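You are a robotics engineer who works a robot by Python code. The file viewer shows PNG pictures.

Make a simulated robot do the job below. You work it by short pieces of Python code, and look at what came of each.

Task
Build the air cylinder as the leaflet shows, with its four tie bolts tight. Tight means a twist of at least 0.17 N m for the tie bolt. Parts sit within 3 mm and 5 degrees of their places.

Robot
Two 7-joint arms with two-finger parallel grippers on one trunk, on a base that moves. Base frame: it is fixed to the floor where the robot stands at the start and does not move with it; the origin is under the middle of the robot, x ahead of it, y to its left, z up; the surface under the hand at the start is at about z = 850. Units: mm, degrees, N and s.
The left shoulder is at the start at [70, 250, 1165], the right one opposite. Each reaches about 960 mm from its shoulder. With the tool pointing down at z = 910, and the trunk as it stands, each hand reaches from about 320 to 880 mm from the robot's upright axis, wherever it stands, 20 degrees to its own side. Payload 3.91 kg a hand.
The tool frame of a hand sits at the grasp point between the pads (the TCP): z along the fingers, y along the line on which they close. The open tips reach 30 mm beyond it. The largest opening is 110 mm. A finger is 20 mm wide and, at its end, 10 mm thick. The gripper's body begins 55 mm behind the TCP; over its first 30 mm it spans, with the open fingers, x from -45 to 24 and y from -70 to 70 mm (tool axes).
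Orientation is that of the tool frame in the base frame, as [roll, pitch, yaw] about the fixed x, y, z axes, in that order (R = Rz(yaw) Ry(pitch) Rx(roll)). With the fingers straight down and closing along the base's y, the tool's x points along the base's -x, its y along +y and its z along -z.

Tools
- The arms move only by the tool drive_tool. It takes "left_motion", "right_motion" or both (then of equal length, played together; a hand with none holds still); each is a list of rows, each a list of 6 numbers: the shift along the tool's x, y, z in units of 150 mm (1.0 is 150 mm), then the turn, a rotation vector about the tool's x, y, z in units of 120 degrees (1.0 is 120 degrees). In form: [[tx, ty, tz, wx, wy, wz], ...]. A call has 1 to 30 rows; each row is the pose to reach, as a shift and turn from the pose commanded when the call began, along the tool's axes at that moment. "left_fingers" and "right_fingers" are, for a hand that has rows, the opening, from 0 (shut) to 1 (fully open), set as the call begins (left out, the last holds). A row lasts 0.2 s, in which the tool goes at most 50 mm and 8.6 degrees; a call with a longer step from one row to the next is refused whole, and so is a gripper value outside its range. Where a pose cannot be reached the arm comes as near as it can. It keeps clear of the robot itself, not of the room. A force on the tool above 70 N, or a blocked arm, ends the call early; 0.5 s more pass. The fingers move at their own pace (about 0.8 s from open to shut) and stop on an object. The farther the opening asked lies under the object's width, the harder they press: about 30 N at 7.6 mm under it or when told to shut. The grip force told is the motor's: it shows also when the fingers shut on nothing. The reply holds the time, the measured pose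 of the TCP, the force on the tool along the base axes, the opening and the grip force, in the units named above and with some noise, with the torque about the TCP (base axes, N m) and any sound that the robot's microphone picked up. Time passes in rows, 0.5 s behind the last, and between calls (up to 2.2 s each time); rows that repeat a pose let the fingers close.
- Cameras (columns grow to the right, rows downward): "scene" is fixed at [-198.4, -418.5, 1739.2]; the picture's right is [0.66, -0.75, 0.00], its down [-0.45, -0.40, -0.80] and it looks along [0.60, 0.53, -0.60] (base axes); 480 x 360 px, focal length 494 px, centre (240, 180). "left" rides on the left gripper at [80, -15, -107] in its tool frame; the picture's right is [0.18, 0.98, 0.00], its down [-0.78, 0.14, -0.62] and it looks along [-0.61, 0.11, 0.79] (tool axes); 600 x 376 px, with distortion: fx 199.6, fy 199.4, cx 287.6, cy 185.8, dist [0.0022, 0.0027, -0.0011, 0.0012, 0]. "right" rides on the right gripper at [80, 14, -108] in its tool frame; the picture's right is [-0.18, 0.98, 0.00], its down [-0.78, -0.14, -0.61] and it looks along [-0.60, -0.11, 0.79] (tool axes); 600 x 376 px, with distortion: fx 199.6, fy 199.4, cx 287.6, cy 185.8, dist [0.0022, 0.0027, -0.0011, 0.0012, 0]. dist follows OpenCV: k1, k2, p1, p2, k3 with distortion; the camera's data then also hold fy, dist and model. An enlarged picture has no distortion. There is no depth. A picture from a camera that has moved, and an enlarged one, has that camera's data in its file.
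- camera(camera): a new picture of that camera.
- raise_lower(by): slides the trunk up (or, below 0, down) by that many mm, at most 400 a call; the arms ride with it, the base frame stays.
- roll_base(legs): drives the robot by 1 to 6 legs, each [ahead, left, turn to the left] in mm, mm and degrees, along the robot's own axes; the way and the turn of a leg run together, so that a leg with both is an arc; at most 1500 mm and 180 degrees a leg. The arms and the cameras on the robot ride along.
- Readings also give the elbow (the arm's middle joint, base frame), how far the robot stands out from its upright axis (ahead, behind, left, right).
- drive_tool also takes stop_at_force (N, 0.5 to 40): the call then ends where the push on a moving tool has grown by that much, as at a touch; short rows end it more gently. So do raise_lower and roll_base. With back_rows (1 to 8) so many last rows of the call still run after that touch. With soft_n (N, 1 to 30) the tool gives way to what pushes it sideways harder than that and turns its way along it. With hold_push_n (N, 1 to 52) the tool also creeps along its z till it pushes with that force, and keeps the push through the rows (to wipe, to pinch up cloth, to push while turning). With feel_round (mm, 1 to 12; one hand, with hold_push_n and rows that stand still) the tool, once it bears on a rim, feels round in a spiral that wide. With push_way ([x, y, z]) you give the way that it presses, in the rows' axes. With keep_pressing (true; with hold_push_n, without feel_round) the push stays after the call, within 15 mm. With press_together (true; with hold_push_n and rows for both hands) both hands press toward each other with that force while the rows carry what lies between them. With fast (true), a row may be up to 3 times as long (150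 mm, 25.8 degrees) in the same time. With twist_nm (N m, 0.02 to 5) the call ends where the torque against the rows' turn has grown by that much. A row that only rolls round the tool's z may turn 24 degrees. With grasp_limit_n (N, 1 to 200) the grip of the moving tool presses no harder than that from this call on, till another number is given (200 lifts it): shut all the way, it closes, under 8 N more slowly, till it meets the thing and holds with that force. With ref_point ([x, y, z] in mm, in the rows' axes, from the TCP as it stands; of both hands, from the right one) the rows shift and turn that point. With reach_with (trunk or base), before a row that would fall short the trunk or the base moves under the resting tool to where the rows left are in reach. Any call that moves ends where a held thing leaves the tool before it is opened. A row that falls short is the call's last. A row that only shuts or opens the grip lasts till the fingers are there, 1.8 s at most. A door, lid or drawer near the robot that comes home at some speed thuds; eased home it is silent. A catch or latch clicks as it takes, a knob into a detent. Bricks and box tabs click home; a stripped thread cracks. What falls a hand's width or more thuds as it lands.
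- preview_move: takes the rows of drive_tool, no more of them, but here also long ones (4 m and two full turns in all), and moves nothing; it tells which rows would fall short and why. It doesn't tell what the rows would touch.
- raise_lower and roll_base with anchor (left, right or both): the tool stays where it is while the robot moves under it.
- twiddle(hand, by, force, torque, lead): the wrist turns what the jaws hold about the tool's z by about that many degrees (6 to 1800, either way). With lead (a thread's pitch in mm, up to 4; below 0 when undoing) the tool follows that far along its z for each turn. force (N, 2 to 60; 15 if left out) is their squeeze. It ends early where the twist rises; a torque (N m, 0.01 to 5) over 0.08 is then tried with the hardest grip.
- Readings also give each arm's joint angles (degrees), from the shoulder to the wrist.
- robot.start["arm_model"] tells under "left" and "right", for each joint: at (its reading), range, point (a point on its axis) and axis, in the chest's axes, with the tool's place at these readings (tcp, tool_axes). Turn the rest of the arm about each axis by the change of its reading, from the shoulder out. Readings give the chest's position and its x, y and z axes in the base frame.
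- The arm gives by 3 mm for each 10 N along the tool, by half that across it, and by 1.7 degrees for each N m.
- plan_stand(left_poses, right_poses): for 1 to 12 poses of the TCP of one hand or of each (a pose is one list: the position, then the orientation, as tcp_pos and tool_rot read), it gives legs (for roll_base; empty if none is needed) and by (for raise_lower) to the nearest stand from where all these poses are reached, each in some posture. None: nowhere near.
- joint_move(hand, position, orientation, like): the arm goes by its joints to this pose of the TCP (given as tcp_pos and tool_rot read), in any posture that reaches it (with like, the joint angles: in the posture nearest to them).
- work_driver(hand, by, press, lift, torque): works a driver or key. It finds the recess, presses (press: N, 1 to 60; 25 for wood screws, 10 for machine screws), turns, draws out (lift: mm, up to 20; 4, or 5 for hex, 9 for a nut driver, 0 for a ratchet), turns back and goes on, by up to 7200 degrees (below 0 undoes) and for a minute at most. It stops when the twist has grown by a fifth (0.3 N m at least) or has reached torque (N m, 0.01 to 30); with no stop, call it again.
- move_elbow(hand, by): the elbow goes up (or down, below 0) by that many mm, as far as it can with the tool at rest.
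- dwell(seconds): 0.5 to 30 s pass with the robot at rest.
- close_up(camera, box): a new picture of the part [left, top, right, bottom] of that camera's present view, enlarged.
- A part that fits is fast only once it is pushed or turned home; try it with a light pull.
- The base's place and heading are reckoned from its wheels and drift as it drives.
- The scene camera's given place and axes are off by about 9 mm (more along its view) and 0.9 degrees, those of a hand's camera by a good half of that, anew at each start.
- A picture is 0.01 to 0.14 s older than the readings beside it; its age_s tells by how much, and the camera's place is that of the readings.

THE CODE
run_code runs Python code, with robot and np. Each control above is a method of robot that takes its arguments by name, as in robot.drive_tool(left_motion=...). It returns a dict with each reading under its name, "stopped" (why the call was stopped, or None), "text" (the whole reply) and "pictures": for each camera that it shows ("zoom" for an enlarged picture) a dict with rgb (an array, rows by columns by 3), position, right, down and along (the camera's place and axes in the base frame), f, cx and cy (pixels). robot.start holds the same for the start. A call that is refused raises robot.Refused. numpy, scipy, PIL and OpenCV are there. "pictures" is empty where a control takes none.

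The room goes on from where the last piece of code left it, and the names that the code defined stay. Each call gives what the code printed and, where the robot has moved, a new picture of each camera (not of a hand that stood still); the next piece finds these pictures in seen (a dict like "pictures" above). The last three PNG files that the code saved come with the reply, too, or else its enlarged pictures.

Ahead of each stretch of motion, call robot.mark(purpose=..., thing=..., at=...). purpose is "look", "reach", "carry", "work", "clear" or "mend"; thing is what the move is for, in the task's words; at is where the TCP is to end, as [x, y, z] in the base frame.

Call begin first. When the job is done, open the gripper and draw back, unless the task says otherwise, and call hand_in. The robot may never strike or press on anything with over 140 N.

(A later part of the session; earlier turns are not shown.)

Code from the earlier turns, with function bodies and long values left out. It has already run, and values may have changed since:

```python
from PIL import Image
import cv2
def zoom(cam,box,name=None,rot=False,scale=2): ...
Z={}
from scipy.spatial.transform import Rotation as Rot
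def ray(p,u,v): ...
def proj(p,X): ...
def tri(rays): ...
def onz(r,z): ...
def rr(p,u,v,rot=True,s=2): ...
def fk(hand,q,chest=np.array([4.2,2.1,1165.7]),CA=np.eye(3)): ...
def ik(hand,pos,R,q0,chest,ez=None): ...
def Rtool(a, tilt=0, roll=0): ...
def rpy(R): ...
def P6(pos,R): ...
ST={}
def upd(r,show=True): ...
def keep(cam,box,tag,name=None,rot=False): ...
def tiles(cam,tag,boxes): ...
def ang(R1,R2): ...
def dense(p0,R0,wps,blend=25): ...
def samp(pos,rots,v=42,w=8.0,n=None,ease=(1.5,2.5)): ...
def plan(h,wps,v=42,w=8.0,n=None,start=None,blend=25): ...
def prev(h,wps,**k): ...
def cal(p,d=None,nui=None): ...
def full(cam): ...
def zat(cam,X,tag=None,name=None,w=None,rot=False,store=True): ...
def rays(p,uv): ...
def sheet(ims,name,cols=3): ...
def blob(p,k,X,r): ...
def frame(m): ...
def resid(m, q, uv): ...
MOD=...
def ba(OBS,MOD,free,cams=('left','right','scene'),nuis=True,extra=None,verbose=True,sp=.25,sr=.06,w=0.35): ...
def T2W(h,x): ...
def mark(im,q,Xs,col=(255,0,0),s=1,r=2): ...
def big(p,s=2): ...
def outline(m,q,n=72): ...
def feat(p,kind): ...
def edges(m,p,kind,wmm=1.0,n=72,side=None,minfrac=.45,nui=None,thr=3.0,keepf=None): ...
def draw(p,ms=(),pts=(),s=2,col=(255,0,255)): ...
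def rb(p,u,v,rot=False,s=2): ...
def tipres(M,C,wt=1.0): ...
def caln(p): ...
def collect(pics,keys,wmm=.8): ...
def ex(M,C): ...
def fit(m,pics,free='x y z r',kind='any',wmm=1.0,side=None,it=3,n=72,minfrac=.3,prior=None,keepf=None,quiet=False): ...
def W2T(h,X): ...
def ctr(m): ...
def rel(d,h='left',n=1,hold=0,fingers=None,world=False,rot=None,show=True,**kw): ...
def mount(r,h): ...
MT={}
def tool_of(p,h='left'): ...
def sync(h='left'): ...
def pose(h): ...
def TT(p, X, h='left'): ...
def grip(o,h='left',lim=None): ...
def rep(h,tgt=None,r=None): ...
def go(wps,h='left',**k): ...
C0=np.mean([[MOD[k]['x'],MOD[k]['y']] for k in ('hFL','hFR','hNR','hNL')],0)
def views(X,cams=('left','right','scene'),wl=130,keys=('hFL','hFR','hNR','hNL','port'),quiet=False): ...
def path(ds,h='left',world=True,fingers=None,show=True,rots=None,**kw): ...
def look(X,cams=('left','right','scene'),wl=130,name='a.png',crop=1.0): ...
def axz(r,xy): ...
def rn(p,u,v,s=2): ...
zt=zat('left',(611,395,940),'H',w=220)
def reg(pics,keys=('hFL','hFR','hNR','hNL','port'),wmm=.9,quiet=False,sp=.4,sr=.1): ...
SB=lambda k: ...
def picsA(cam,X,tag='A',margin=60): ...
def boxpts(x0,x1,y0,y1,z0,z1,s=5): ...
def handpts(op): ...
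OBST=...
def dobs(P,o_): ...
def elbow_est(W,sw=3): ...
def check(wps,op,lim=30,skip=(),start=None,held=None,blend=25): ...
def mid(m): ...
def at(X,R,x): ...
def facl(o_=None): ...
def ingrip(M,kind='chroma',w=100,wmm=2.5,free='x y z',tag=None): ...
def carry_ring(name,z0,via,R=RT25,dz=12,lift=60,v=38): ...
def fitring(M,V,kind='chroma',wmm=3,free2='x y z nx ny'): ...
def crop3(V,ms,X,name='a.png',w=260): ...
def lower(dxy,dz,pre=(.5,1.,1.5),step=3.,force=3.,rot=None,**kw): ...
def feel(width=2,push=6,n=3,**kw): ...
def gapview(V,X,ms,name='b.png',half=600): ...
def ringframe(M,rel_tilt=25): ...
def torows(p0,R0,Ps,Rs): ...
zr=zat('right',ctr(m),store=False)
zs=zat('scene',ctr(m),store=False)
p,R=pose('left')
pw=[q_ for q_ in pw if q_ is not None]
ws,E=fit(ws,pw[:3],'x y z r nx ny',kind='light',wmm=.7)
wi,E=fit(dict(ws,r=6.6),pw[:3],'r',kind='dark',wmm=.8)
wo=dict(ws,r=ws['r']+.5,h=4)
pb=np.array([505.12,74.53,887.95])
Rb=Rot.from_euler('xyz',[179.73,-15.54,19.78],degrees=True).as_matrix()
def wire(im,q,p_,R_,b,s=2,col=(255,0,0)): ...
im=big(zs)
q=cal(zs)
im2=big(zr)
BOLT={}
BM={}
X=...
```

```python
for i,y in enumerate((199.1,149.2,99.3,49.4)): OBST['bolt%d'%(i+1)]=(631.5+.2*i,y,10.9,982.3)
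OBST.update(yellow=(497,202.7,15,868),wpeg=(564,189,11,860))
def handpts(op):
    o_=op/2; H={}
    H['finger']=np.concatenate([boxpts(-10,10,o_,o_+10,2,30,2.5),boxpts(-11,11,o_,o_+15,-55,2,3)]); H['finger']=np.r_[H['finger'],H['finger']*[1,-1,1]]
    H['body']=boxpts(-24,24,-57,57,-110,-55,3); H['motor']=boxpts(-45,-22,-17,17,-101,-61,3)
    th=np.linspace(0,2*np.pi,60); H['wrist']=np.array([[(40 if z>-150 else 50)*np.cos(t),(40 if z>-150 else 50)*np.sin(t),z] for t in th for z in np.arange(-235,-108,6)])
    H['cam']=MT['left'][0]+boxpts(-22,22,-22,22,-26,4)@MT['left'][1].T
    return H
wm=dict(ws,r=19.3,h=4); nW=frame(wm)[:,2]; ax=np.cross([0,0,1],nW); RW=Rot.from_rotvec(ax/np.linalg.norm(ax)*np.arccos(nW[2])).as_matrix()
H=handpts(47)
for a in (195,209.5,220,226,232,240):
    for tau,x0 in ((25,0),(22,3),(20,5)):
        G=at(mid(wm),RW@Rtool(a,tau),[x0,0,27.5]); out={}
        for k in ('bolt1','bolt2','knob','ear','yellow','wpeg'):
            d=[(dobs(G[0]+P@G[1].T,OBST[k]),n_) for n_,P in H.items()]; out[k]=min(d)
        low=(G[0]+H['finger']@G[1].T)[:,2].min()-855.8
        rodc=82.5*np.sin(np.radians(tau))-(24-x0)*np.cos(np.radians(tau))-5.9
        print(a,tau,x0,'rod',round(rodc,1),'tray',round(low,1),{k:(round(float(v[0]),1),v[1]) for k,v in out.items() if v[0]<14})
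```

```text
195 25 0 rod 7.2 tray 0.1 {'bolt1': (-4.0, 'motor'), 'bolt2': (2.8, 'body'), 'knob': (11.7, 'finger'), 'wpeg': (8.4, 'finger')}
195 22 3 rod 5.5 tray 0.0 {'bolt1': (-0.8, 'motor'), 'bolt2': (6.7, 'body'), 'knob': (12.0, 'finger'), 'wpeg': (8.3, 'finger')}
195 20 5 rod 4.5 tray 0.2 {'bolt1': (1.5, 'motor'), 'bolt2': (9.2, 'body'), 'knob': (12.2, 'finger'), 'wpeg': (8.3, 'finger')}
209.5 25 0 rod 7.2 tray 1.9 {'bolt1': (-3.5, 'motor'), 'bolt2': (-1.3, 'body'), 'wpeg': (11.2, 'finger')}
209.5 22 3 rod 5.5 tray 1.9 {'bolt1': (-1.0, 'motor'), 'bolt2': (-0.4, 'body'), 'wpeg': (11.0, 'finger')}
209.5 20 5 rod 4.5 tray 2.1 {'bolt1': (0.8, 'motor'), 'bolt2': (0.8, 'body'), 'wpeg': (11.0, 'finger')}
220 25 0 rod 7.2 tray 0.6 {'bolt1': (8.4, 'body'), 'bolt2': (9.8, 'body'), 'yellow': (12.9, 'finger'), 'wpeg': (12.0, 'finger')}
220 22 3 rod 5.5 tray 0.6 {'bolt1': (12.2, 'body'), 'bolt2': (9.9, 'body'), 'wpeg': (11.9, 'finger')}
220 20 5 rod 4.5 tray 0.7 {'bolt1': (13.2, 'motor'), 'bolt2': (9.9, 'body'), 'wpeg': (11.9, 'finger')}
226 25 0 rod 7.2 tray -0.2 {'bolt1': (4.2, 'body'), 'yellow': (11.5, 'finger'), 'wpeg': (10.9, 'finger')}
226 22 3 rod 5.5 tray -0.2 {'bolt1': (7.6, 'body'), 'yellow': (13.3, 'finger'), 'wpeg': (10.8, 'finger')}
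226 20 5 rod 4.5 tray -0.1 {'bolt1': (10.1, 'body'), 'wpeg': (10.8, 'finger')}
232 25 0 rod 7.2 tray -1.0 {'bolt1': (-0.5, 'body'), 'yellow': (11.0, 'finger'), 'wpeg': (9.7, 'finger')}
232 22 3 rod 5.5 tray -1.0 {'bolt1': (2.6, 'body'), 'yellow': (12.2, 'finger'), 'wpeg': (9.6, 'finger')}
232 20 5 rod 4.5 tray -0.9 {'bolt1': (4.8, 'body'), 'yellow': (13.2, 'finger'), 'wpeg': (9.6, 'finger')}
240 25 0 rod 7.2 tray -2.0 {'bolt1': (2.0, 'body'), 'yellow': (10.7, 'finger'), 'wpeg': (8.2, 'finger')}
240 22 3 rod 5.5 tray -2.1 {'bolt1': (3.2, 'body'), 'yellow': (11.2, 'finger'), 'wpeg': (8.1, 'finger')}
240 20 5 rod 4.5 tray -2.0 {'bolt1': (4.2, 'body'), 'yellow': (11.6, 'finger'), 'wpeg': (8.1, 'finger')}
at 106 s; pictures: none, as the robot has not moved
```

```python
RGW=RW@Rtool(220,23); GW=at(mid(wm),RGW,[2,0,28]); print(GW[0])
W=[(p+R@[-8,0,-75],Rtool(268,24),25),((480,235,1005),Rtool(238,14),45),(GW[0]+[-10,-6,55],RGW,15),(GW[0]+[-4,-2,28],RGW)]
check(W+[GW],47,lim=22)
robot.mark(purpose='clear',thing='second blue piston seal',at=list(W[0][0]))
grip(47)
robot.mark(purpose='reach',thing='piston washer',at=list(GW[0]))
r=go(W,v=32,hold=1)
```

```text
[558.94 187.12 889.47]
   ('rod', 'finger') 0.9 [ 409.  293. 1008.]
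   ('rod', 'body') 8.3 [367. 289. 947.]
   ('bolt2', 'body') 9.8 [559. 187. 889.]
   ('bolt1', 'body') 11.0 [559. 187. 889.]
   ('wpeg', 'finger') 11.9 [559. 187. 891.]
   ('bolt1', 'motor') 12.5 [559. 187. 889.]
   ('bolt1', 'wrist') 13.5 [559. 187. 889.]
   ('yellow', 'finger') 13.6 [558. 187. 896.]
   ('knob', 'finger') 17.0 [559. 187. 889.]
   lowest finger point 856.8
grip 106.8 47.5 0.1 [-0.7, 0.9, 0.8] None
t=110.4 left pos [555.7 185.1 916.1] rot [-177.6, -10.5, -140.3] F [-0.2, -0.2, -0.4] T [0.0, -0.04, -0.02] open 47.5 grip 0.0
   q [93.5, 37.0, -104.3, 86.7, 104.3, -75.8, 86.5] elbow [322.7, 474.8, 1179.6] chest [-76.5, -0.2, 1165.4]
   err [ 0.76 -0.02 -1.37] [ 0.01 -0.13  0.39]
at 110 s; pictures: scene, left
```

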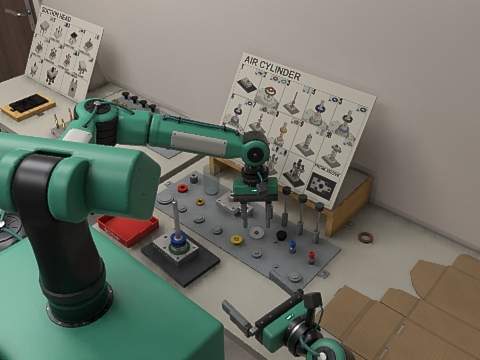

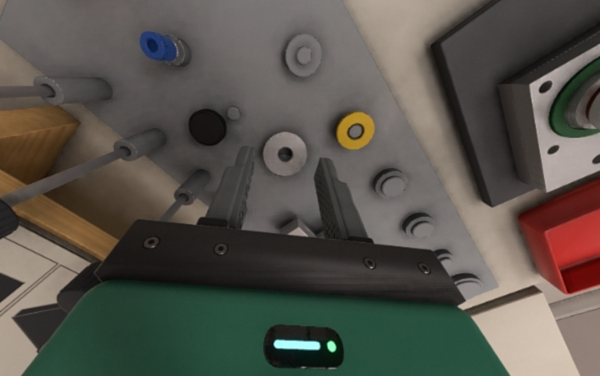

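```python
sync('left'); print(pose('left')[0],rpy(pose('left')[1]))
Vg=views(np.r_[C0,915],cams=('right','scene'))
g,E=fit(dict(x=C0[0],y=C0[1],z=921.5,r=19.43,h=5.4,nx=0,ny=0),list(Vg.values()),'x y z nx ny',kind='chroma',wmm=1.0)
z=zat('left',ctr(ws),'L',w=100)
m,E=fit(dict(ws,r=18.85),[z],'x y',kind='any',wmm=2); mi,E=fit(dict(m,r=6.8),[z],'x y r',kind='any',wmm=.6)
print(TT(z,mid(dict(m,h=4))))
crop3({'left':z,**Vg},[m,mi,g],np.r_[C0,910])
zr=zat('right',(600,180,960),store=False,w=150,name='b.png')
```

```text
[555.48 184.05 915.67] [-177.68  -10.45 -140.18]
reg ('right', 'g45') ['hFL', 'hFR', 'hNR', 'hNL'] [ 0.48  0.49 -0.02  0.05  0.1  -0.03]
reg ('scene', 'g46') ['hFR', 'hNR', 'hNL', 'port'] [ 0.01 -0.04  0.12 -0.   -0.   -0.  ]
{'x': 367.59, 'y': 276.71, 'z': 921.2, 'r': 19.43, 'h': 5.4, 'nx': -0.004, 'ny': 0.016} ['r:60:0.10', 's:61:0.09']
{'x': 553.17, 'y': 179.74, 'z': 864.29, 'r': 18.85, 'h': 0, 'nx': -0.194, 'ny': -0.11} ['l:72:0.20']
{'x': 552.93, 'y': 179.72, 'z': 864.29, 'r': 6.62, 'h': 0, 'nx': -0.194, 'ny': -0.11} ['l:45:0.06']
[-5.63  0.25 53.23]
at 110 s; pictures: a.png, b.png
```

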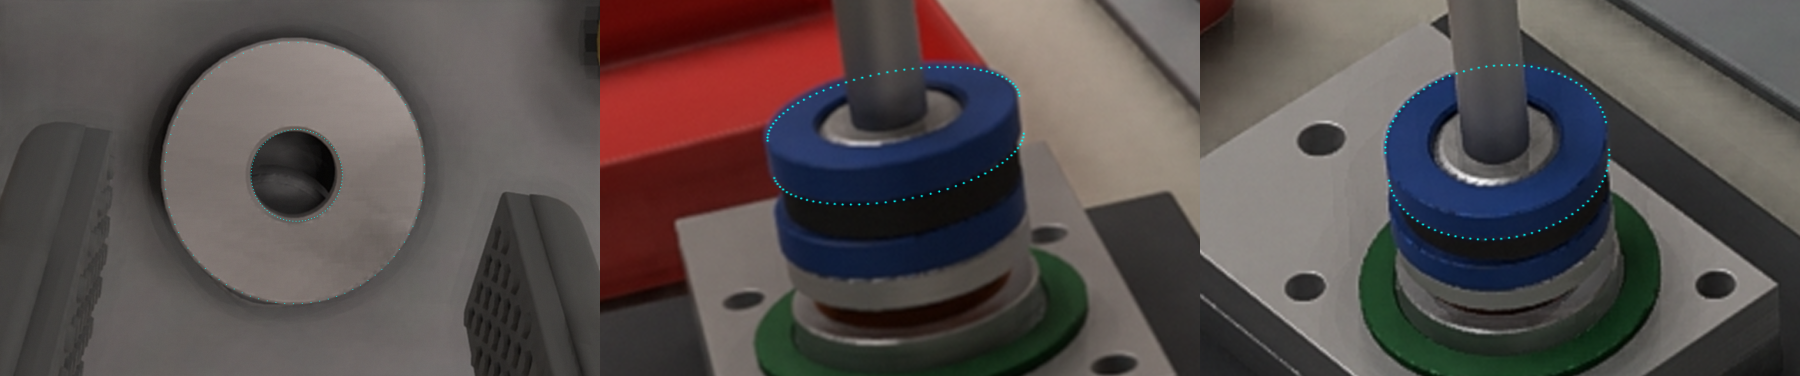

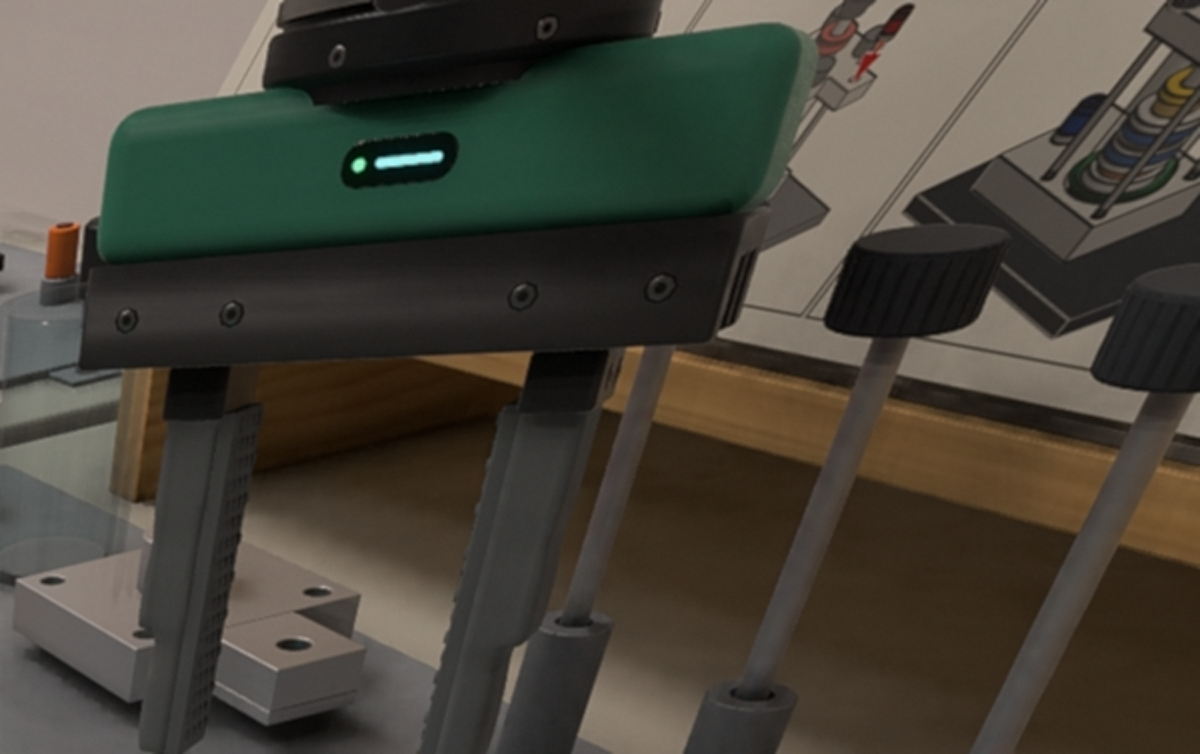

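```python
def check(wps,op,lim=30,skip=(),start=None,held=None,blend=25,quiet=False):
    Ps,Rs=plan('left',wps,v=6,w=1.5,start=start,blend=blend); H=handpts(op); best={}
    if held is not None: H['held']=held
    for p_,R_ in zip(Ps,Rs):
        W_=p_+R_@[0,0,-190]; fa=np.linspace(elbow_est(W_),W_,30); HP={n_:p_+P@R_.T for n_,P in H.items()}
        for k,o_ in OBST.items():
            if k in skip: continue
            for n_ in list(HP)+['forearm']:
                d=dobs(fa,o_)-50 if n_=='forearm' else dobs(HP[n_],o_)
                if d<best.get((k,n_),(1e9,))[0]: best[(k,n_)]=(d,p_)
    L=sorted(best.items(),key=lambda t:t[1][0])
    if not quiet: print('  clear:','; '.join(f"{k[0]}/{k[1]} {d:.1f} at {p_.round(0)}" for k,(d,p_) in L if d<lim),'| lowest finger',round(min((p_+H['finger']@R_.T)[:,2].min() for p_,R_ in zip(Ps,Rs)),1))
    return L[0][1][0]
wm=dict(wm,x=553.0,y=179.75); GW=at(mid(wm),RGW,[2,0,28])
p,R=pose('left'); d=GW[0]-p; print(d)
rv=np.degrees(Rot.from_matrix(RGW@R.T).as_rotvec())
robot.mark(purpose='reach',thing='piston washer',at=list(GW[0]))
r=path([[d[0]*min(1,f*2.2),d[1]*min(1,f*2.2),d[2]*f] for f in np.linspace(0,1,7)[1:]],rots=[rv]*6,stop_at_force=3)
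```

```text
[  2.68   1.3  -26.2 ]
t=111.9 left pos [557.9 185.8 891.1] rot [-177.5, -10.6, -140.8] F [-0.1, -0.2, -0.2] T [-0.02, -0.01, 0.02] open 47.5 grip 0.1
   q [91.2, 36.4, -104.6, 85.2, 103.0, -74.4, 85.2] elbow [323.0, 468.1, 1169.1] chest [-76.5, -0.1, 1165.4]
   err [-0.26  0.45  1.63] [-0.13 -0.11 -0.09]
at 112 s; pictures: scene, left
```

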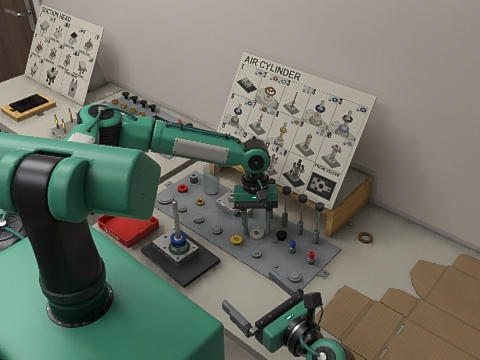

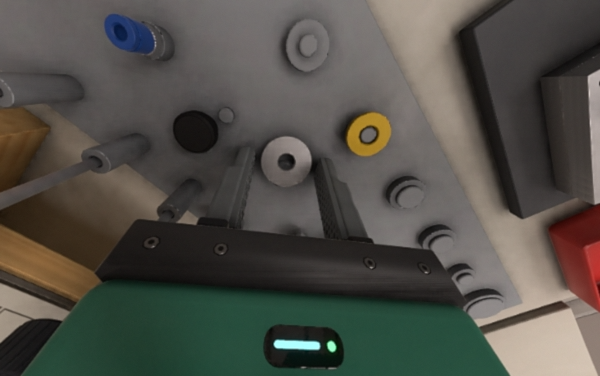

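```python
sync('left'); print(pose('left')[0],rpy(pose('left')[1]))
z=zat('left',ctr(wm),'M',w=100)
m,E=fit(dict(wm,r=19.3,h=3.5),[z],'x y z',kind='any',wmm=2); print(TT(z,mid(dict(m,h=4))))
zr=zat('right',ctr(m),store=False); zs=zat('scene',ctr(m),store=False)
sheet([draw(z,[m],s=1),zr['rgb'],zs['rgb']],'a.png')
```

```text
[559.13 186.06 891.34] [-177.7   -10.49 -140.72]
{'x': 554.38, 'y': 180.68, 'z': 863.87, 'r': 19.3, 'h': 3.5, 'nx': -0.194, 'ny': -0.11} ['l:72:0.02']
[ 1.19 -0.02 30.17]
at 112 s; pictures: a.png
```

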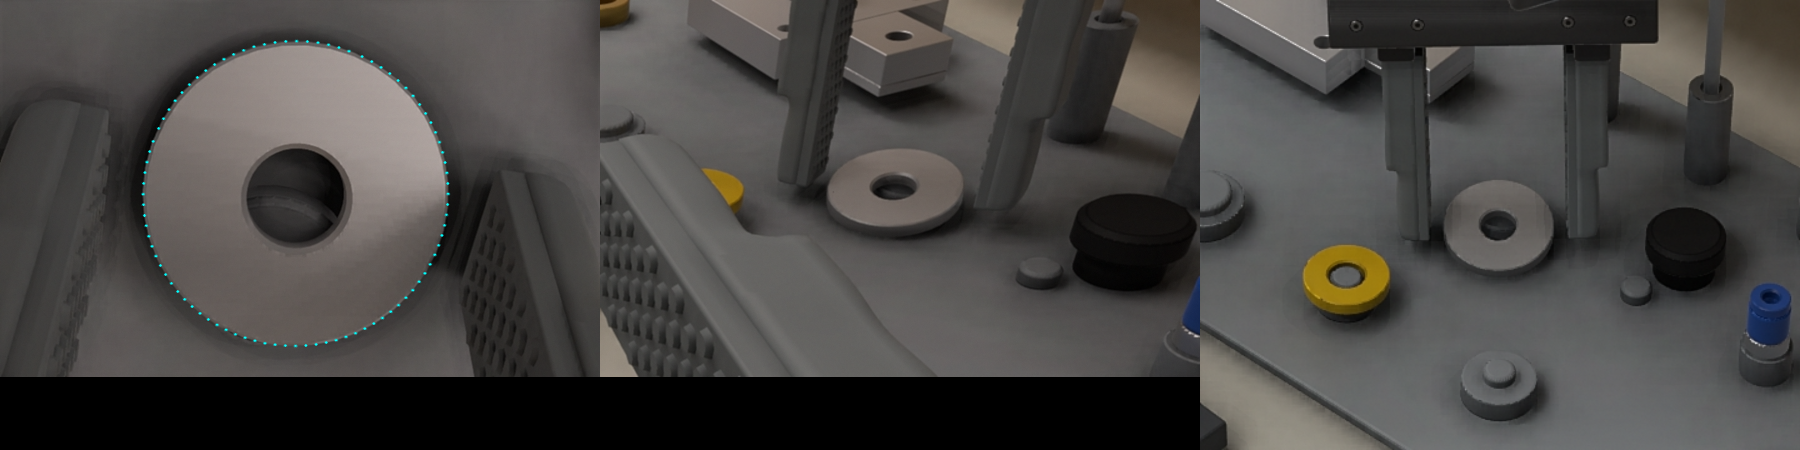

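```python
robot.mark(purpose='reach',thing='piston washer',at=list(pose('left')[0]-[0,0,2.5]))
r=path([[0,0,-1.3],[0,0,-2.5],[0,0,-2.5]],stop_at_force=2)
r=grip(0,lim=22)
if 35<ST['left_opening']<40:
    p,R=pose('left'); RT23=Rtool(270,23); UP=at((C0[0],C0[1],1044),RT23,[2,0,27.8])
    W=[(p+[-8,-4,50],R,25),((455,250,1085),Rtool(255,21),45),UP]
    robot.mark(purpose='carry',thing='piston washer',at=list(UP[0]))
    if check(W,38,lim=15)>5: r=go(W,v=34,hold=1)
```

```text
t=112.8 left pos [558.1 186.9 888.6] rot [-177.5, -10.6, -140.8] F [0.0, 0.5, -0.3] T [0.01, 0.01, 0.02] open 47.5 grip 0.0
   q [91.3, 36.2, -105.4, 85.1, 103.2, -73.6, 85.0] elbow [322.1, 470.0, 1172.1] chest [-76.5, -0.0, 1167.1]
   err [-1.03  0.84 -0.24] [-0.23 -0.04 -0.04]
grip 114.2 37.4 17.6 [-0.1, 0.1, -0.4] None
  clear: rod/finger 6.0 at [ 382.  283. 1072.]; wpeg/finger 7.7 at [559. 186. 891.]; bolt2/body 8.9 at [559. 186. 891.]; bolt1/motor 11.8 at [559. 186. 891.]; bolt1/body 12.2 at [559. 186. 891.]; bolt1/wrist 14.6 at [559. 186. 891.] | lowest finger 858.4
t=117.6 left pos [ 367.2  292.1 1067.1] rot [180.0, -23.4, -90.1] F [0.5, 0.6, -0.7] T [-0.02, 0.01, -0.02] open 37.4 grip 17.5
   q [111.1, 74.8, -100.6, 123.5, 115.5, -77.6, 137.6] elbow [106.8, 632.4, 1208.3] chest [-77.6, 2.0, 1165.0]
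   err [ 0.06  3.07 -1.71] [-0.4  0.  -0.1]
at 118 s; pictures: scene, left
```

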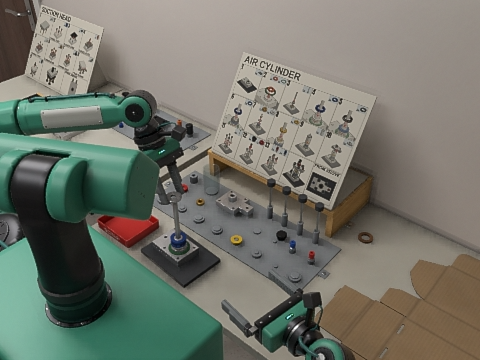

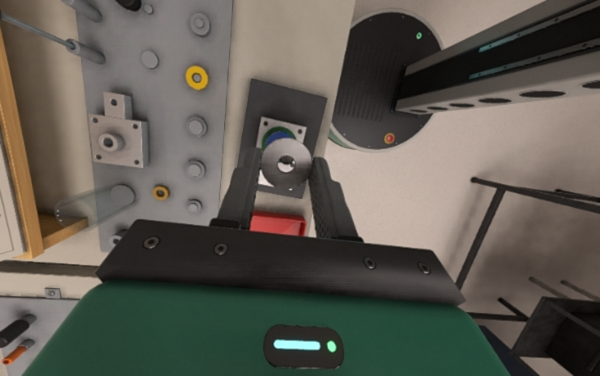

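```python
sync('left'); print(pose('left')[0],rpy(pose('left')[1]))
X=T2W('left',[2,0,27.8])+[0,0,2]
V=views(X,wl=100)
m=fitring(dict(x=X[0],y=X[1],z=X[2],r=19.3,h=3.6,nx=0,ny=0),V,kind='any',wmm=2)
rtop,_=fit(dict(x=C0[0],y=C0[1],z=1034.3,r=4.75),[V['left']],'x y',kind='dark',wmm=1.3)
crop3(V,[m,rtop],ctr(m))
```

```text
[ 367.47  291.72 1068.23] [179.75 -23.39 -90.06]
reg ('left', 'g47') ['hNR', 'hFR'] [-0.04 -0.05 -0.23  0.03 -0.05  0.13]
reg ('right', 'g48') ['hFL', 'hFR', 'hNR', 'hNL'] [ 0.18  0.04 -0.02  0.12  0.06  0.  ]
reg ('scene', 'g49') ['hFR', 'hNR', 'hNL', 'port'] [-0.02 -0.02  0.1  -0.    0.    0.01]
{'x': 367.78, 'y': 279.8, 'z': 1045.84, 'r': 19.3, 'h': 3.6, 'nx': 0.02, 'ny': -0.02} ['l:68:0.14', 'r:57:0.11', 's:56:0.18']
mid in tool [ 1.1  -0.22 27.03] off [0.6 3.5]
{'x': 366.46, 'y': 277.24, 'z': 1034.3, 'r': 4.75} ['l:48:0.17']
at 118 s; pictures: a.png
```

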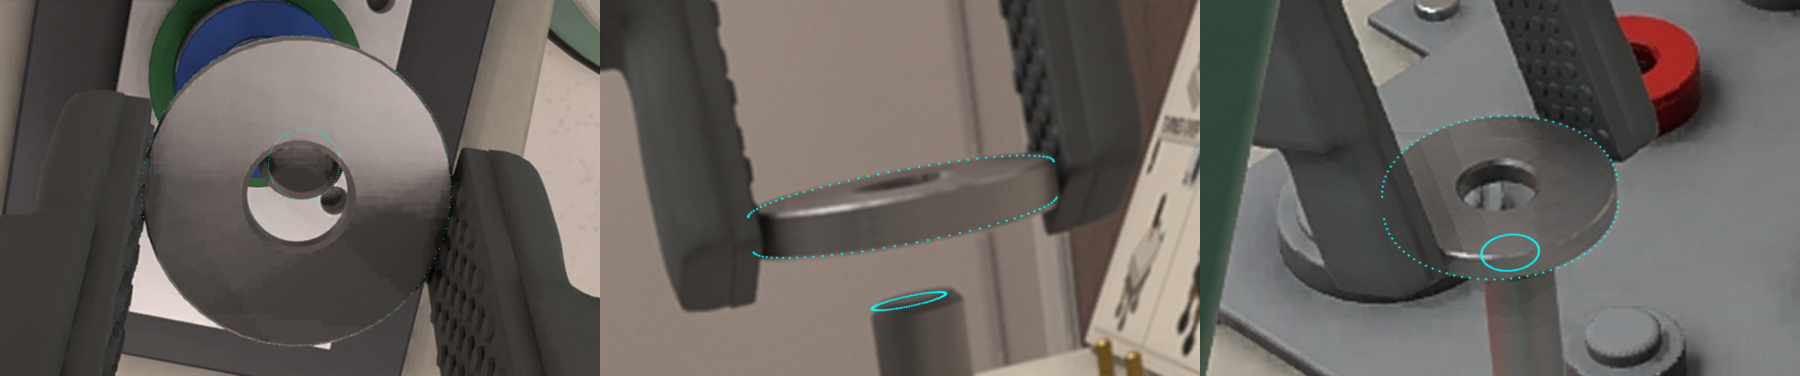

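```python
MH=TT(V['left'],mid(m))
robot.mark(purpose='carry',thing='piston washer',at=list(pose('left')[0]+[-.9,-3.5,-4.5]))
r=path([[-.6,-2.5,-1.5],[-.9,-3.5,-3.5],[-.9,-3.5,-4.5]])
```

```text
t=118.5 left pos [ 366.8  289.7 1063.5] rot [179.9, -23.5, -90.1] F [0.2, 0.4, -0.3] T [-0.01, 0.04, -0.03] open 37.4 grip 18.2
   q [110.6, 74.7, -100.7, 123.9, 115.1, -76.9, 137.9] elbow [109.6, 630.7, 1206.7] chest [-77.6, 2.0, 1165.0]
   err [ 0.23  1.48 -0.23] [-0.11 -0.14  0.02]
at 119 s; pictures: scene, left
```

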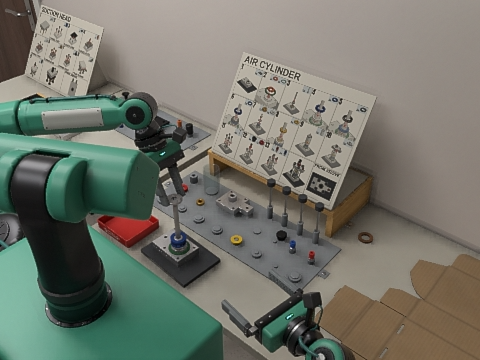

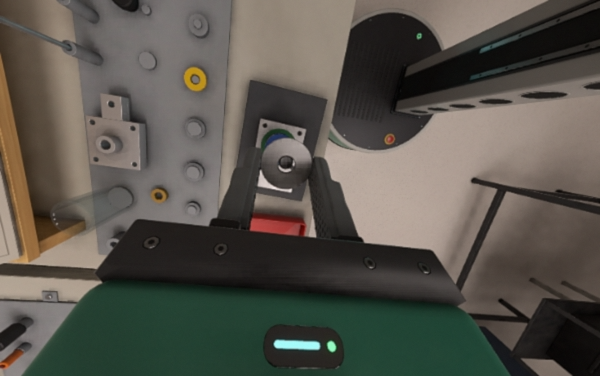

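```python
def tipalign(m,kind,ri=6.6):
    sync('left'); print(pose('left')[0],rpy(pose('left')[1]))
    X=T2W('left',MH)+[0,0,m['h']/2]
    V=views(X,wl=100,quiet=True)
    m=fitring(dict(m,x=X[0],y=X[1],z=X[2]),V,kind=kind,wmm=1.5)
    rt,_=fit(dict(x=C0[0]-.3,y=C0[1],z=1034.3,r=4.75),[V['left']],'x y',kind='dark',wmm=.8)
    b=ctr(m)-frame(m)[:,2]*m['h']; print('bottom centre',b,'minus rod top',b-ctr(rt))
    crop3(V,[m,rt],ctr(m)); gapview(V,ctr(m),[rt,dict(m,r=ri,h=0)],half=400)
    return m,rt,V
m,rt,V=tipalign(m,'any')
```

```text
[ 366.13  288.41 1064.08] [179.92 -23.4  -90.13]
{'x': 366.68, 'y': 276.86, 'z': 1041.89, 'r': 19.3, 'h': 3.6, 'nx': 0.01, 'ny': -0.011} ['l:60:0.10', 'r:52:0.13', 's:55:0.09']
mid in tool [ 1.05 -0.29 26.99] off [-0.48  0.55]
{'x': 367.4, 'y': 276.82, 'z': 1034.3, 'r': 4.75} ['l:45:0.08']
bottom centre [ 366.64  276.9  1038.3 ] minus rod top [-0.76  0.08  4.  ]
at 119 s; pictures: a.png, b.png
```

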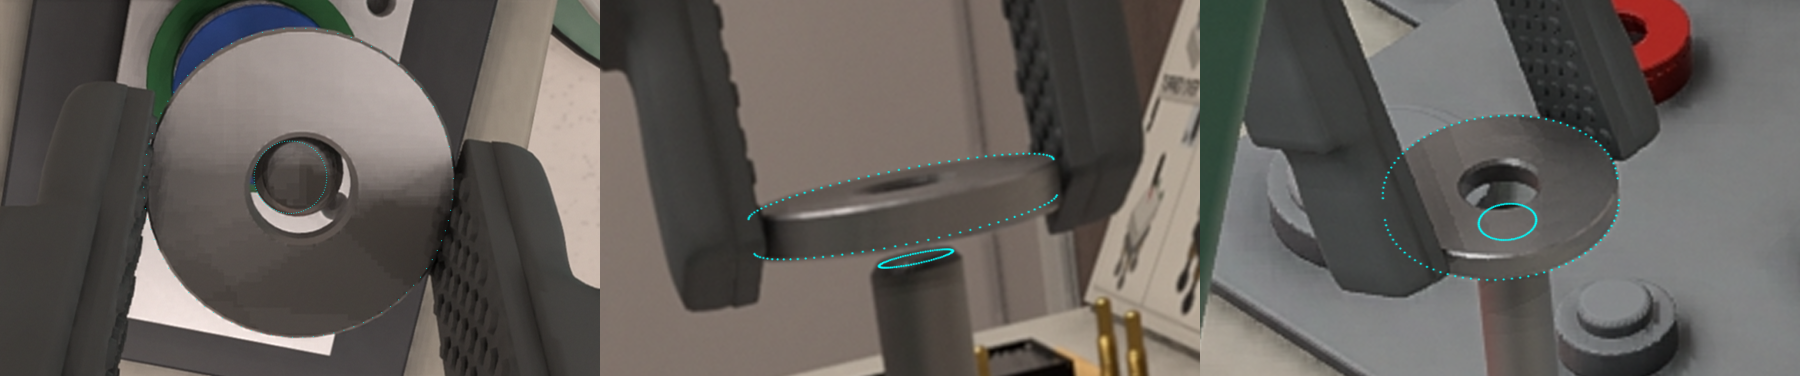

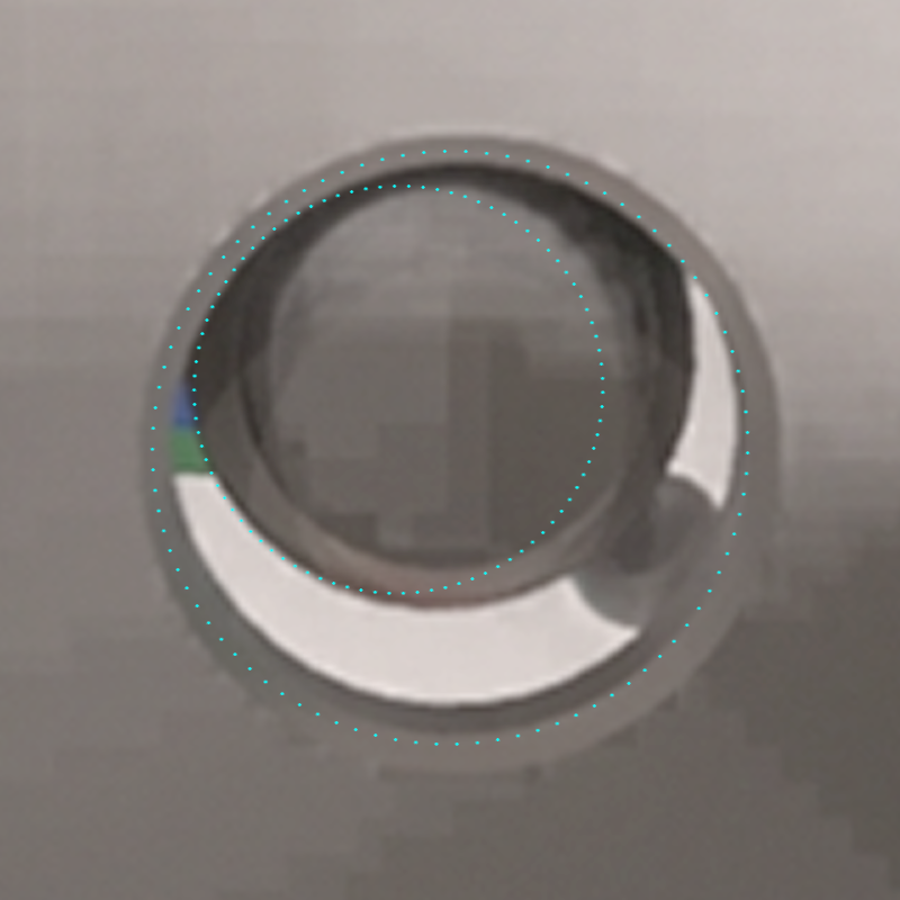

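```python
def thread(d0,d1,dz,force=6,step=6,pre=(.6,1.6,3,5,7.5,10.5,14)):
    zs=list(pre)
    while zs[-1]<dz-1e-6: zs.append(min(dz,zs[-1]+step))
    d0,d1=np.array(d0,float),np.array(d1,float)
    return path([list(d0+(d1-d0)*z/dz)+[-z] for z in zs],stop_at_force=force)
robot.mark(purpose='carry',thing='piston washer',at=list(pose('left')[0]+[0,-.5,-116]))
r=thread([-.2,-.9],[-1.2,-.5],117.5)
look(np.r_[C0,T2W('left',MH)[2]],crop=.5,wl=100)
```

```text
t=124.7 left pos [364.8 288.7 952.5] rot [-179.9, -23.4, -90.1] F [1.5, 0.7, 0.4] T [0.02, -0.06, 0.02] open 37.4 grip 18.4
   q [99.4, 74.9, -107.4, 125.0, 103.6, -64.4, 134.9] elbow [114.2, 631.8, 1178.3] chest [-77.7, 0.5, 1166.0]
   err [-0.13  0.79  5.92] [-0.   -0.16  0.11]
   >> stopped in row 25 (left hand): the force on the tool changed by as much as was asked; the commanded pose now lies on the row's line, as far along as the tool got ["stopped in row 25 (left hand): the force on the tool changed by as much as was asked; the commanded pose now lies on the row's line, as far along as the tool got"]
at 125 s; pictures: scene, left, a.png
```

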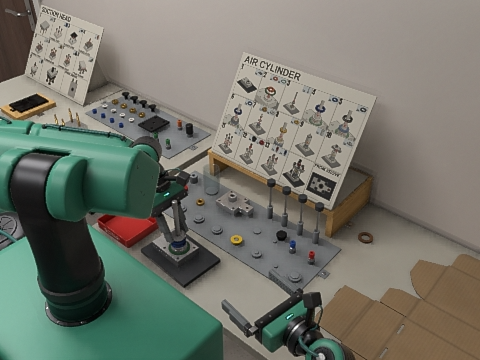

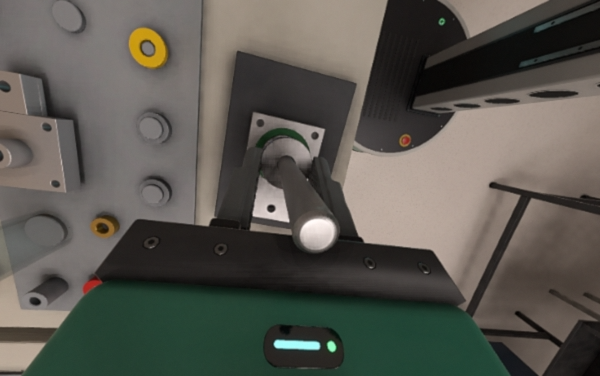

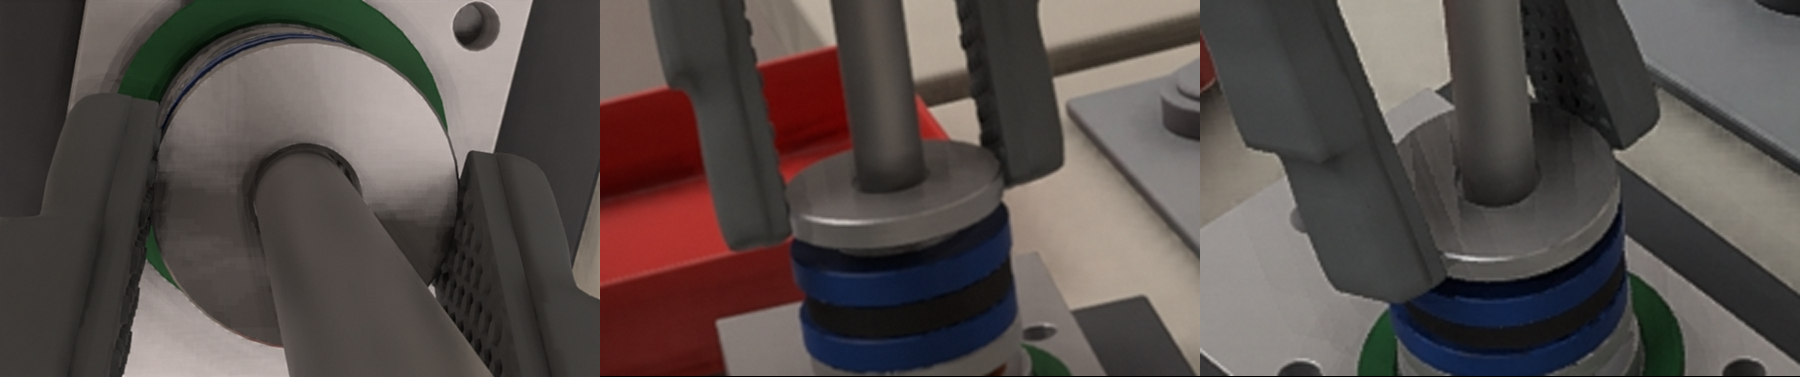

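```python
sync('left'); p,R=pose('left')
X,e=tri([rn(Z['srod'],708,482),rn(Z['right_B_rod'],745,183)]); print(X,e)
X2,e=tri([rn(Z['s4'],203,250),rn(zt,282,96,1),rn(Z['right_B_rod'],705,562)]); print(X2,e)
tb=dict(x=X2[0],y=X2[1],z=X[2],r=23.3,h=X[2]-855.8)
ms=[dict(tb,h=0),dict(tb,r=20,h=0),dict(tb,z=855.8,h=0),dict(tb,z=X2[2],r=17.5,h=0)]
ztb=zat('left',(611,395,900),store=False,w=130)
sheet([draw(q_,ms,s=1) for q_ in (Z['srod'],Z['right_B_rod'],zt,Z['s4'],ztb,Z['right_B_tube'])],'a.png')
OBST['tube']=(X2[0],X2[1],23.5,X[2]); OBST.pop('wpeg'); OBST['cap']=(601,309,36,878)
for k,(dx,dy) in {'c1':(-26,26),'c2':(-26,-26),'c3':(26,26)}.items(): OBST[k]=(601+dx,309+dy,10,878)
OBST.update(post_o=(496,403,11,868),post_b=(496,337,16,868),rodholder=(610,473,12,879))
BR=MOD['brass']; print(BR); H=handpts(33)
for a in range(180,345,15):
    G=at(mid(BR),Rtool(a,25),[-3,0,29.4]); out={}
    for k in ('tube','cap','c1','capboss','red','post_o','post_b'):
        out[k]=min([(dobs(G[0]+P@G[1].T,OBST[k]),n_) for n_,P in H.items()])
    print(a,{k:(round(float(v[0]),1),v[1]) for k,v in out.items() if v[0]<20})
```

```text
[610.84 398.92 939.43] [np.float64(0.19703962479902437), np.float64(0.19703962479929205)]
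[609.88 397.09 859.82] [np.float64(0.6685497291239437), np.float64(0.9274629304150269), np.float64(0.5631958399739837)]
Traceback (most recent call last):
  File "code95", line 8, in <module>
    sheet([draw(q_,ms,s=1) for q_ in (Z['srod'],Z['right_B_rod'],zt,Z['s4'],ztb,Z['right_B_tube'])],'a.png')
           ~~~~^^^^^^^^^^^
  File "code20", line 44, in draw
    im=big(p,s) if s!=1 else p['rgb'].copy(); q=cal(p,None,NUI.get((p['cam'],p.get('tag'))))
                             ~^^^^^^^
TypeError: 'NoneType' object is not subscriptable
at 125 s; pictures: none, as the robot has not moved
```

```python
tb=dict(x=610.2,y=397.8,z=939.6,r=23.3,h=83.8)
ms=[dict(tb,h=0),dict(tb,r=20,h=0),dict(tb,z=855.8,h=0),dict(tb,z=860,r=18.5,h=0)]
sheet([draw(q_,ms,s=1) for q_ in (Z['srod'],Z['right_B_rod'],zt,Z['s4'],Z['right_B_tube'],Z['left_B_tube'])],'a.png')
OBST['tube']=(610.2,397.8,23.7,940); OBST.pop('wpeg',None); OBST['cap']=(601,309,36,878)
for k,(dx,dy) in {'c1':(-26,26),'c2':(-26,-26),'c3':(26,26)}.items(): OBST[k]=(601+dx,309+dy,10,878)
OBST.update(post_o=(496,403,11,868),post_b=(496,337,16,868),rodholder=(610,473,12,879))
BR=MOD['brass']; print(BR); H=handpts(33)
for a in range(180,345,15):
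    G=at(mid(BR),Rtool(a,25),[-3,0,29.4]); out={}
    for k in ('tube','cap','c1','capboss','red','post_o','post_b'):
        out[k]=min([(dobs(G[0]+P@G[1].T,OBST[k]),n_) for n_,P in H.items()])
    print(a,{k:(round(float(v[0]),1),v[1]) for k,v in out.items() if v[0]<20})
```

```text
{'x': np.float64(549.1844056442313), 'y': np.float64(385.17031223333447), 'z': np.float64(863.981649207992), 'r': np.float64(11.740850387172534), 'h': np.float64(8.397532344460771)}
180 {'tube': (-13.3, 'motor'), 'cap': (19.7, 'finger'), 'c1': (10.4, 'finger')}
195 {'tube': (-13.3, 'motor'), 'c1': (14.7, 'finger')}
210 {'tube': (-12.6, 'body'), 'c1': (18.7, 'finger'), 'post_o': (18.5, 'finger')}
225 {'tube': (-12.6, 'body'), 'c1': (17.7, 'finger'), 'post_o': (16.0, 'finger')}
240 {'tube': (-11.3, 'body'), 'c1': (17.9, 'finger'), 'post_o': (17.5, 'finger')}
255 {'tube': (-7.5, 'body'), 'post_o': (18.5, 'finger')}
270 {'tube': (-2.5, 'body'), 'post_o': (16.3, 'finger')}
285 {'tube': (3.6, 'body'), 'post_o': (15.7, 'finger')}
300 {'tube': (9.6, 'finger'), 'post_o': (18.5, 'finger')}
315 {'tube': (10.2, 'finger')}
330 {'tube': (13.9, 'finger')}
at 125 s; pictures: a.png
```

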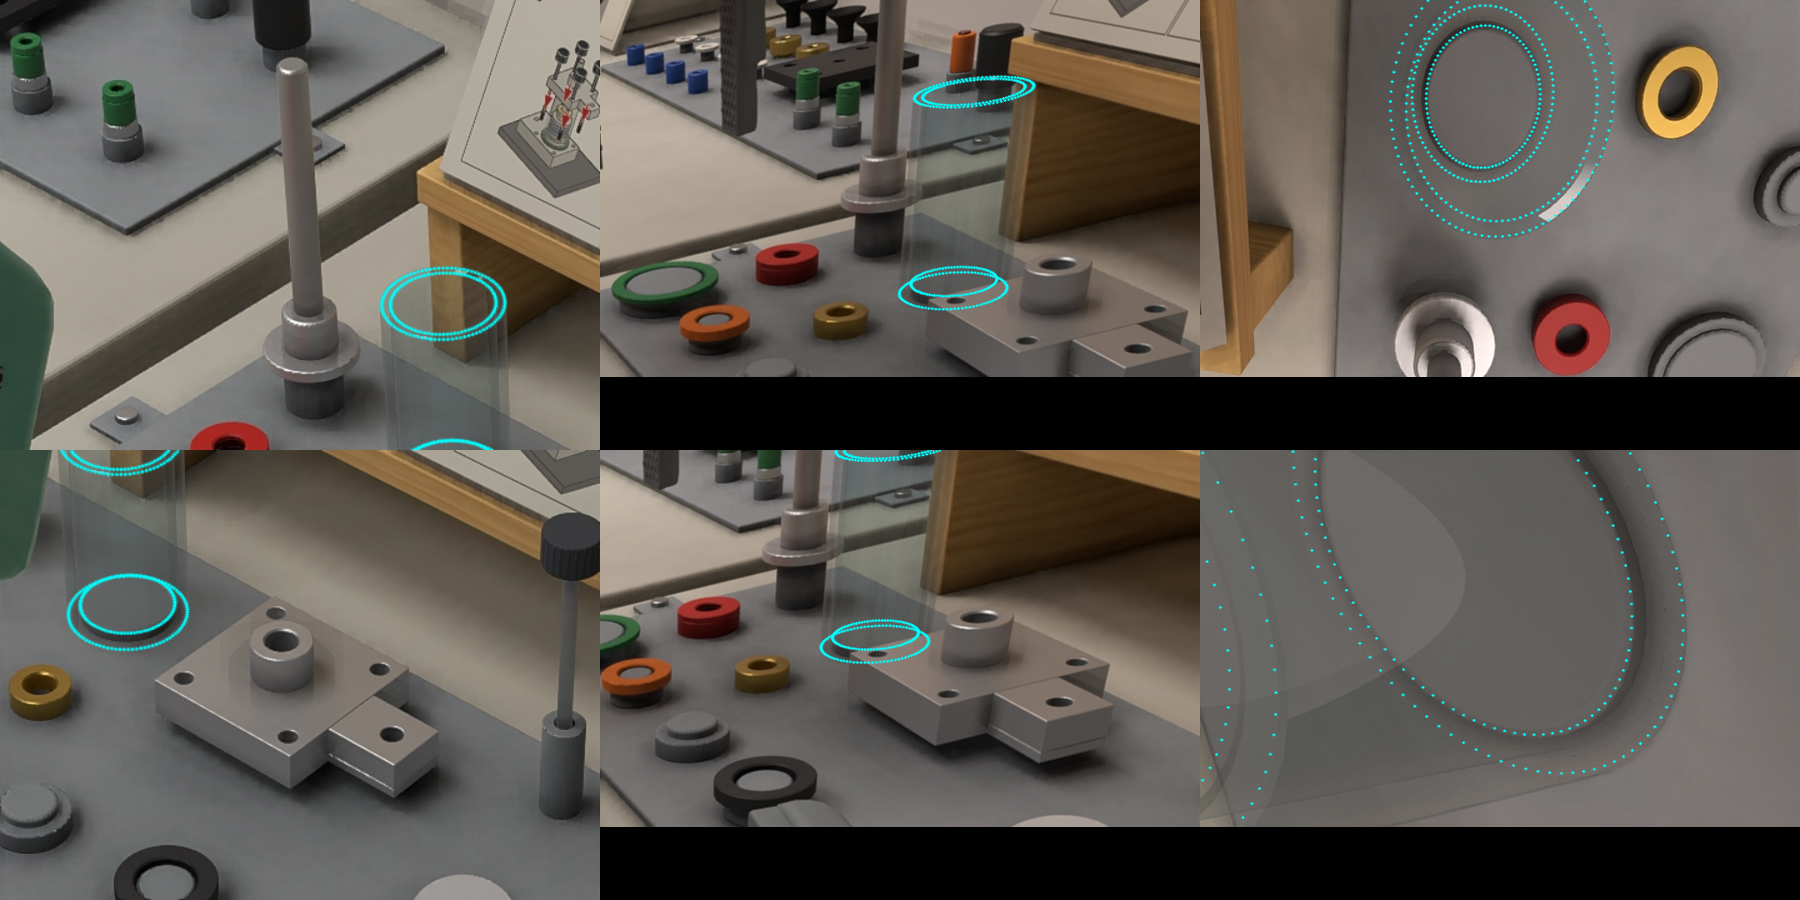

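```python
RBR=Rtool(305,25); GR=at(mid(BR),RBR,[-3,0,29.4]); print(GR[0])
W=[(p+R@[-10,0,-75],Rtool(272,24),25),((505,395,975),Rtool(300,25),40),(GR[0]+[-8,0,34],RBR)]
c=check(W,47,lim=20); r=prev('left',W+[GR])
if c>5 and 'every row' in r['text']:
    robot.mark(purpose='clear',thing='piston washer',at=list(W[0][0]))
    grip(47)
    robot.mark(purpose='reach',thing='brass bush',at=list(GR[0]))
    r=go(W,v=32,hold=1)
```

```text
[543.62 393.12 887.7 ]
  clear: rod/body 7.6 at [366. 290. 954.]; tube/finger 11.1 at [536. 393. 922.]; rod/finger 16.8 at [366. 290. 954.] | lowest finger 890.3
left 10 rows: every row is in reach
grip 125.3 47.2 0.0 [-0.1, 0.2, 0.2] None
t=128.2 left pos [533.6 392.  923.1] rot [-179.8, -25.1, -55.1] F [0.1, 0.5, -0.7] T [0.02, 0.01, -0.02] open 47.2 grip 0.0
   q [94.4, 67.9, -106.3, 96.7, 103.1, -55.5, 148.4] elbow [160.5, 614.5, 1176.5] chest [-78.3, 0.4, 1169.4]
   err [-2.02 -1.12  1.4 ] [ 0.02 -0.21 -0.02]
at 128 s; pictures: scene, left
```

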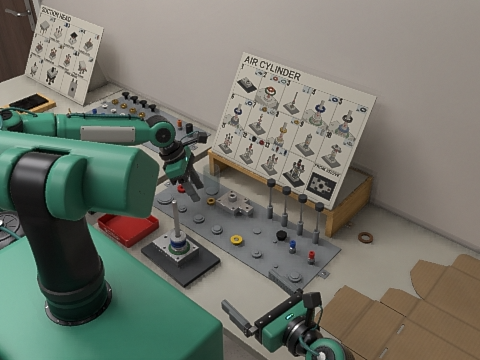

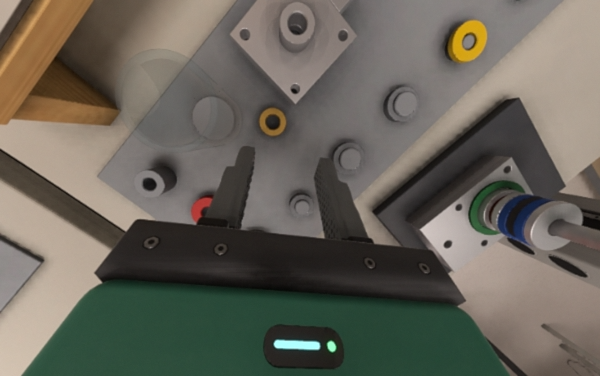

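```python
Vg=views(np.r_[C0,920],cams=('right','scene'),quiet=True)
g,E=fit(dict(x=C0[0],y=C0[1],z=925.5,r=19.3,h=0,nx=0,ny=0),list(Vg.values()),'x y z nx ny',kind='any',wmm=.8)
m,z=ingrip(BR,wmm=3,tag='N')
crop3({'left':z,**Vg},[m,g],np.r_[C0,915])
```

```text
{'x': 366.25, 'y': 275.72, 'z': 926.87, 'r': 19.3, 'h': 0, 'nx': -0.004, 'ny': -0.011} ['r:53:0.07', 's:59:0.17']
no edges
pose [533.99 391.22 922.21] [-179.99  -24.88  -55.05] mid in tool [-13.87  -8.98  62.39]
at 128 s; pictures: a.png
```

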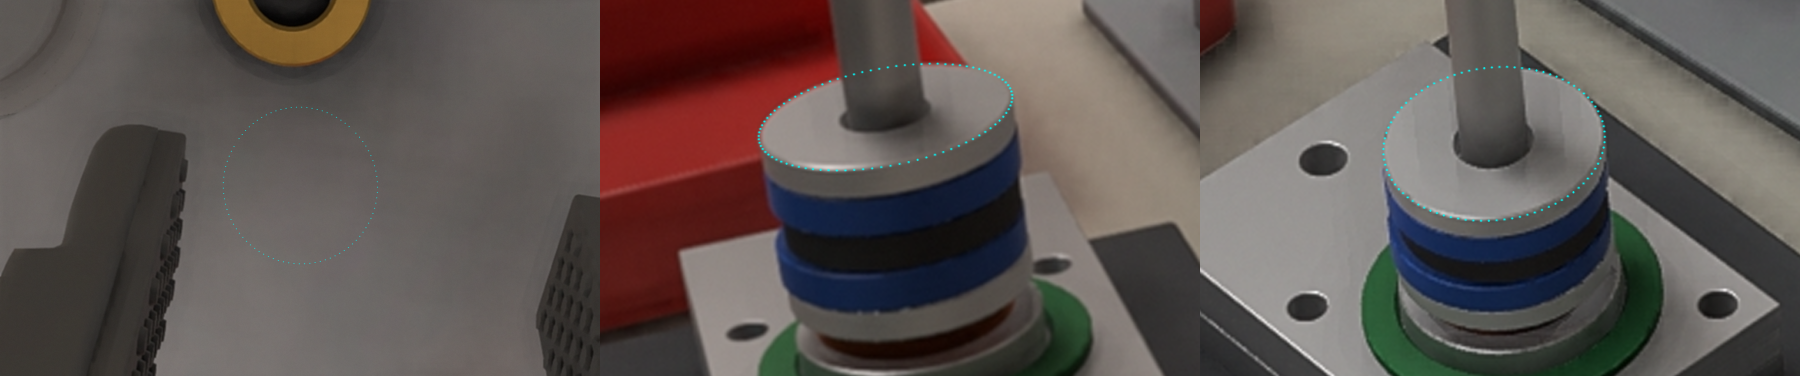

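```python
f_=full('left'); X=onz(ray(cal(f_),272,121),864); print(X)
z=zat('left',X,'N'); zs=zat('scene',X,store=False); zr=zat('right',X,store=False)
BR2,E=fit(dict(BR,x=X[0],y=X[1],nx=0,ny=0),[z,zs,zr],'x y',kind='chroma',wmm=2.5)
BR2,E=fit(BR2,[z,zs,zr],'x y z nx ny',kind='chroma',wmm=1.2)
m,E=fit(dict(BR2,nx=0,ny=0),[z],'x y z',kind='chroma',wmm=1.5)
for k in ('red','yellow'):
    zz=zat('scene',ctr(MOD[k]),store=False); fit(MOD[k],[zz],'x y',kind='chroma',wmm=2)
zc=zat('left',ctr(MOD['cNL']),'N'); fit(MOD['cNL'],[zc],'x y',kind='dark',wmm=2)
sheet([draw(z,[m],s=1),draw(zs,[BR2,dict(tb,h=0)],s=1),draw(zr,[BR2,dict(tb,h=0)],s=1)],'a.png')
zoom('scene',[100,100,400,325],'b.png')
```

```text
[571.52 364.12 864.  ]
{'x': 571.04, 'y': 364.35, 'z': np.float64(863.98), 'r': np.float64(11.74), 'h': np.float64(8.4), 'nx': 0, 'ny': 0} ['l:72:0.33', 's:72:0.16']
{'x': 570.63, 'y': 364.22, 'z': 864.48, 'r': np.float64(11.74), 'h': np.float64(8.4), 'nx': -0.012, 'ny': 0.029} ['l:72:0.11', 's:72:0.11']
{'x': 570.42, 'y': 364.46, 'z': 866.6, 'r': np.float64(11.74), 'h': np.float64(8.4), 'nx': 0, 'ny': 0} ['l:72:0.03']
{'x': 558.87, 'y': 467.89, 'z': np.float64(865.58), 'r': np.float64(15.38), 'h': np.float64(9.81)} ['s:40:0.01']
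{'x': 496.84, 'y': 202.01, 'z': np.float64(868.17), 'r': np.float64(14.79), 'h': np.float64(4.88)} ['s:70:0.11']
{'x': 574.44, 'y': 334.37, 'z': np.float64(878.09), 'r': np.float64(3.65)} ['l:72:0.08']
at 128 s; pictures: a.png, b.png
```

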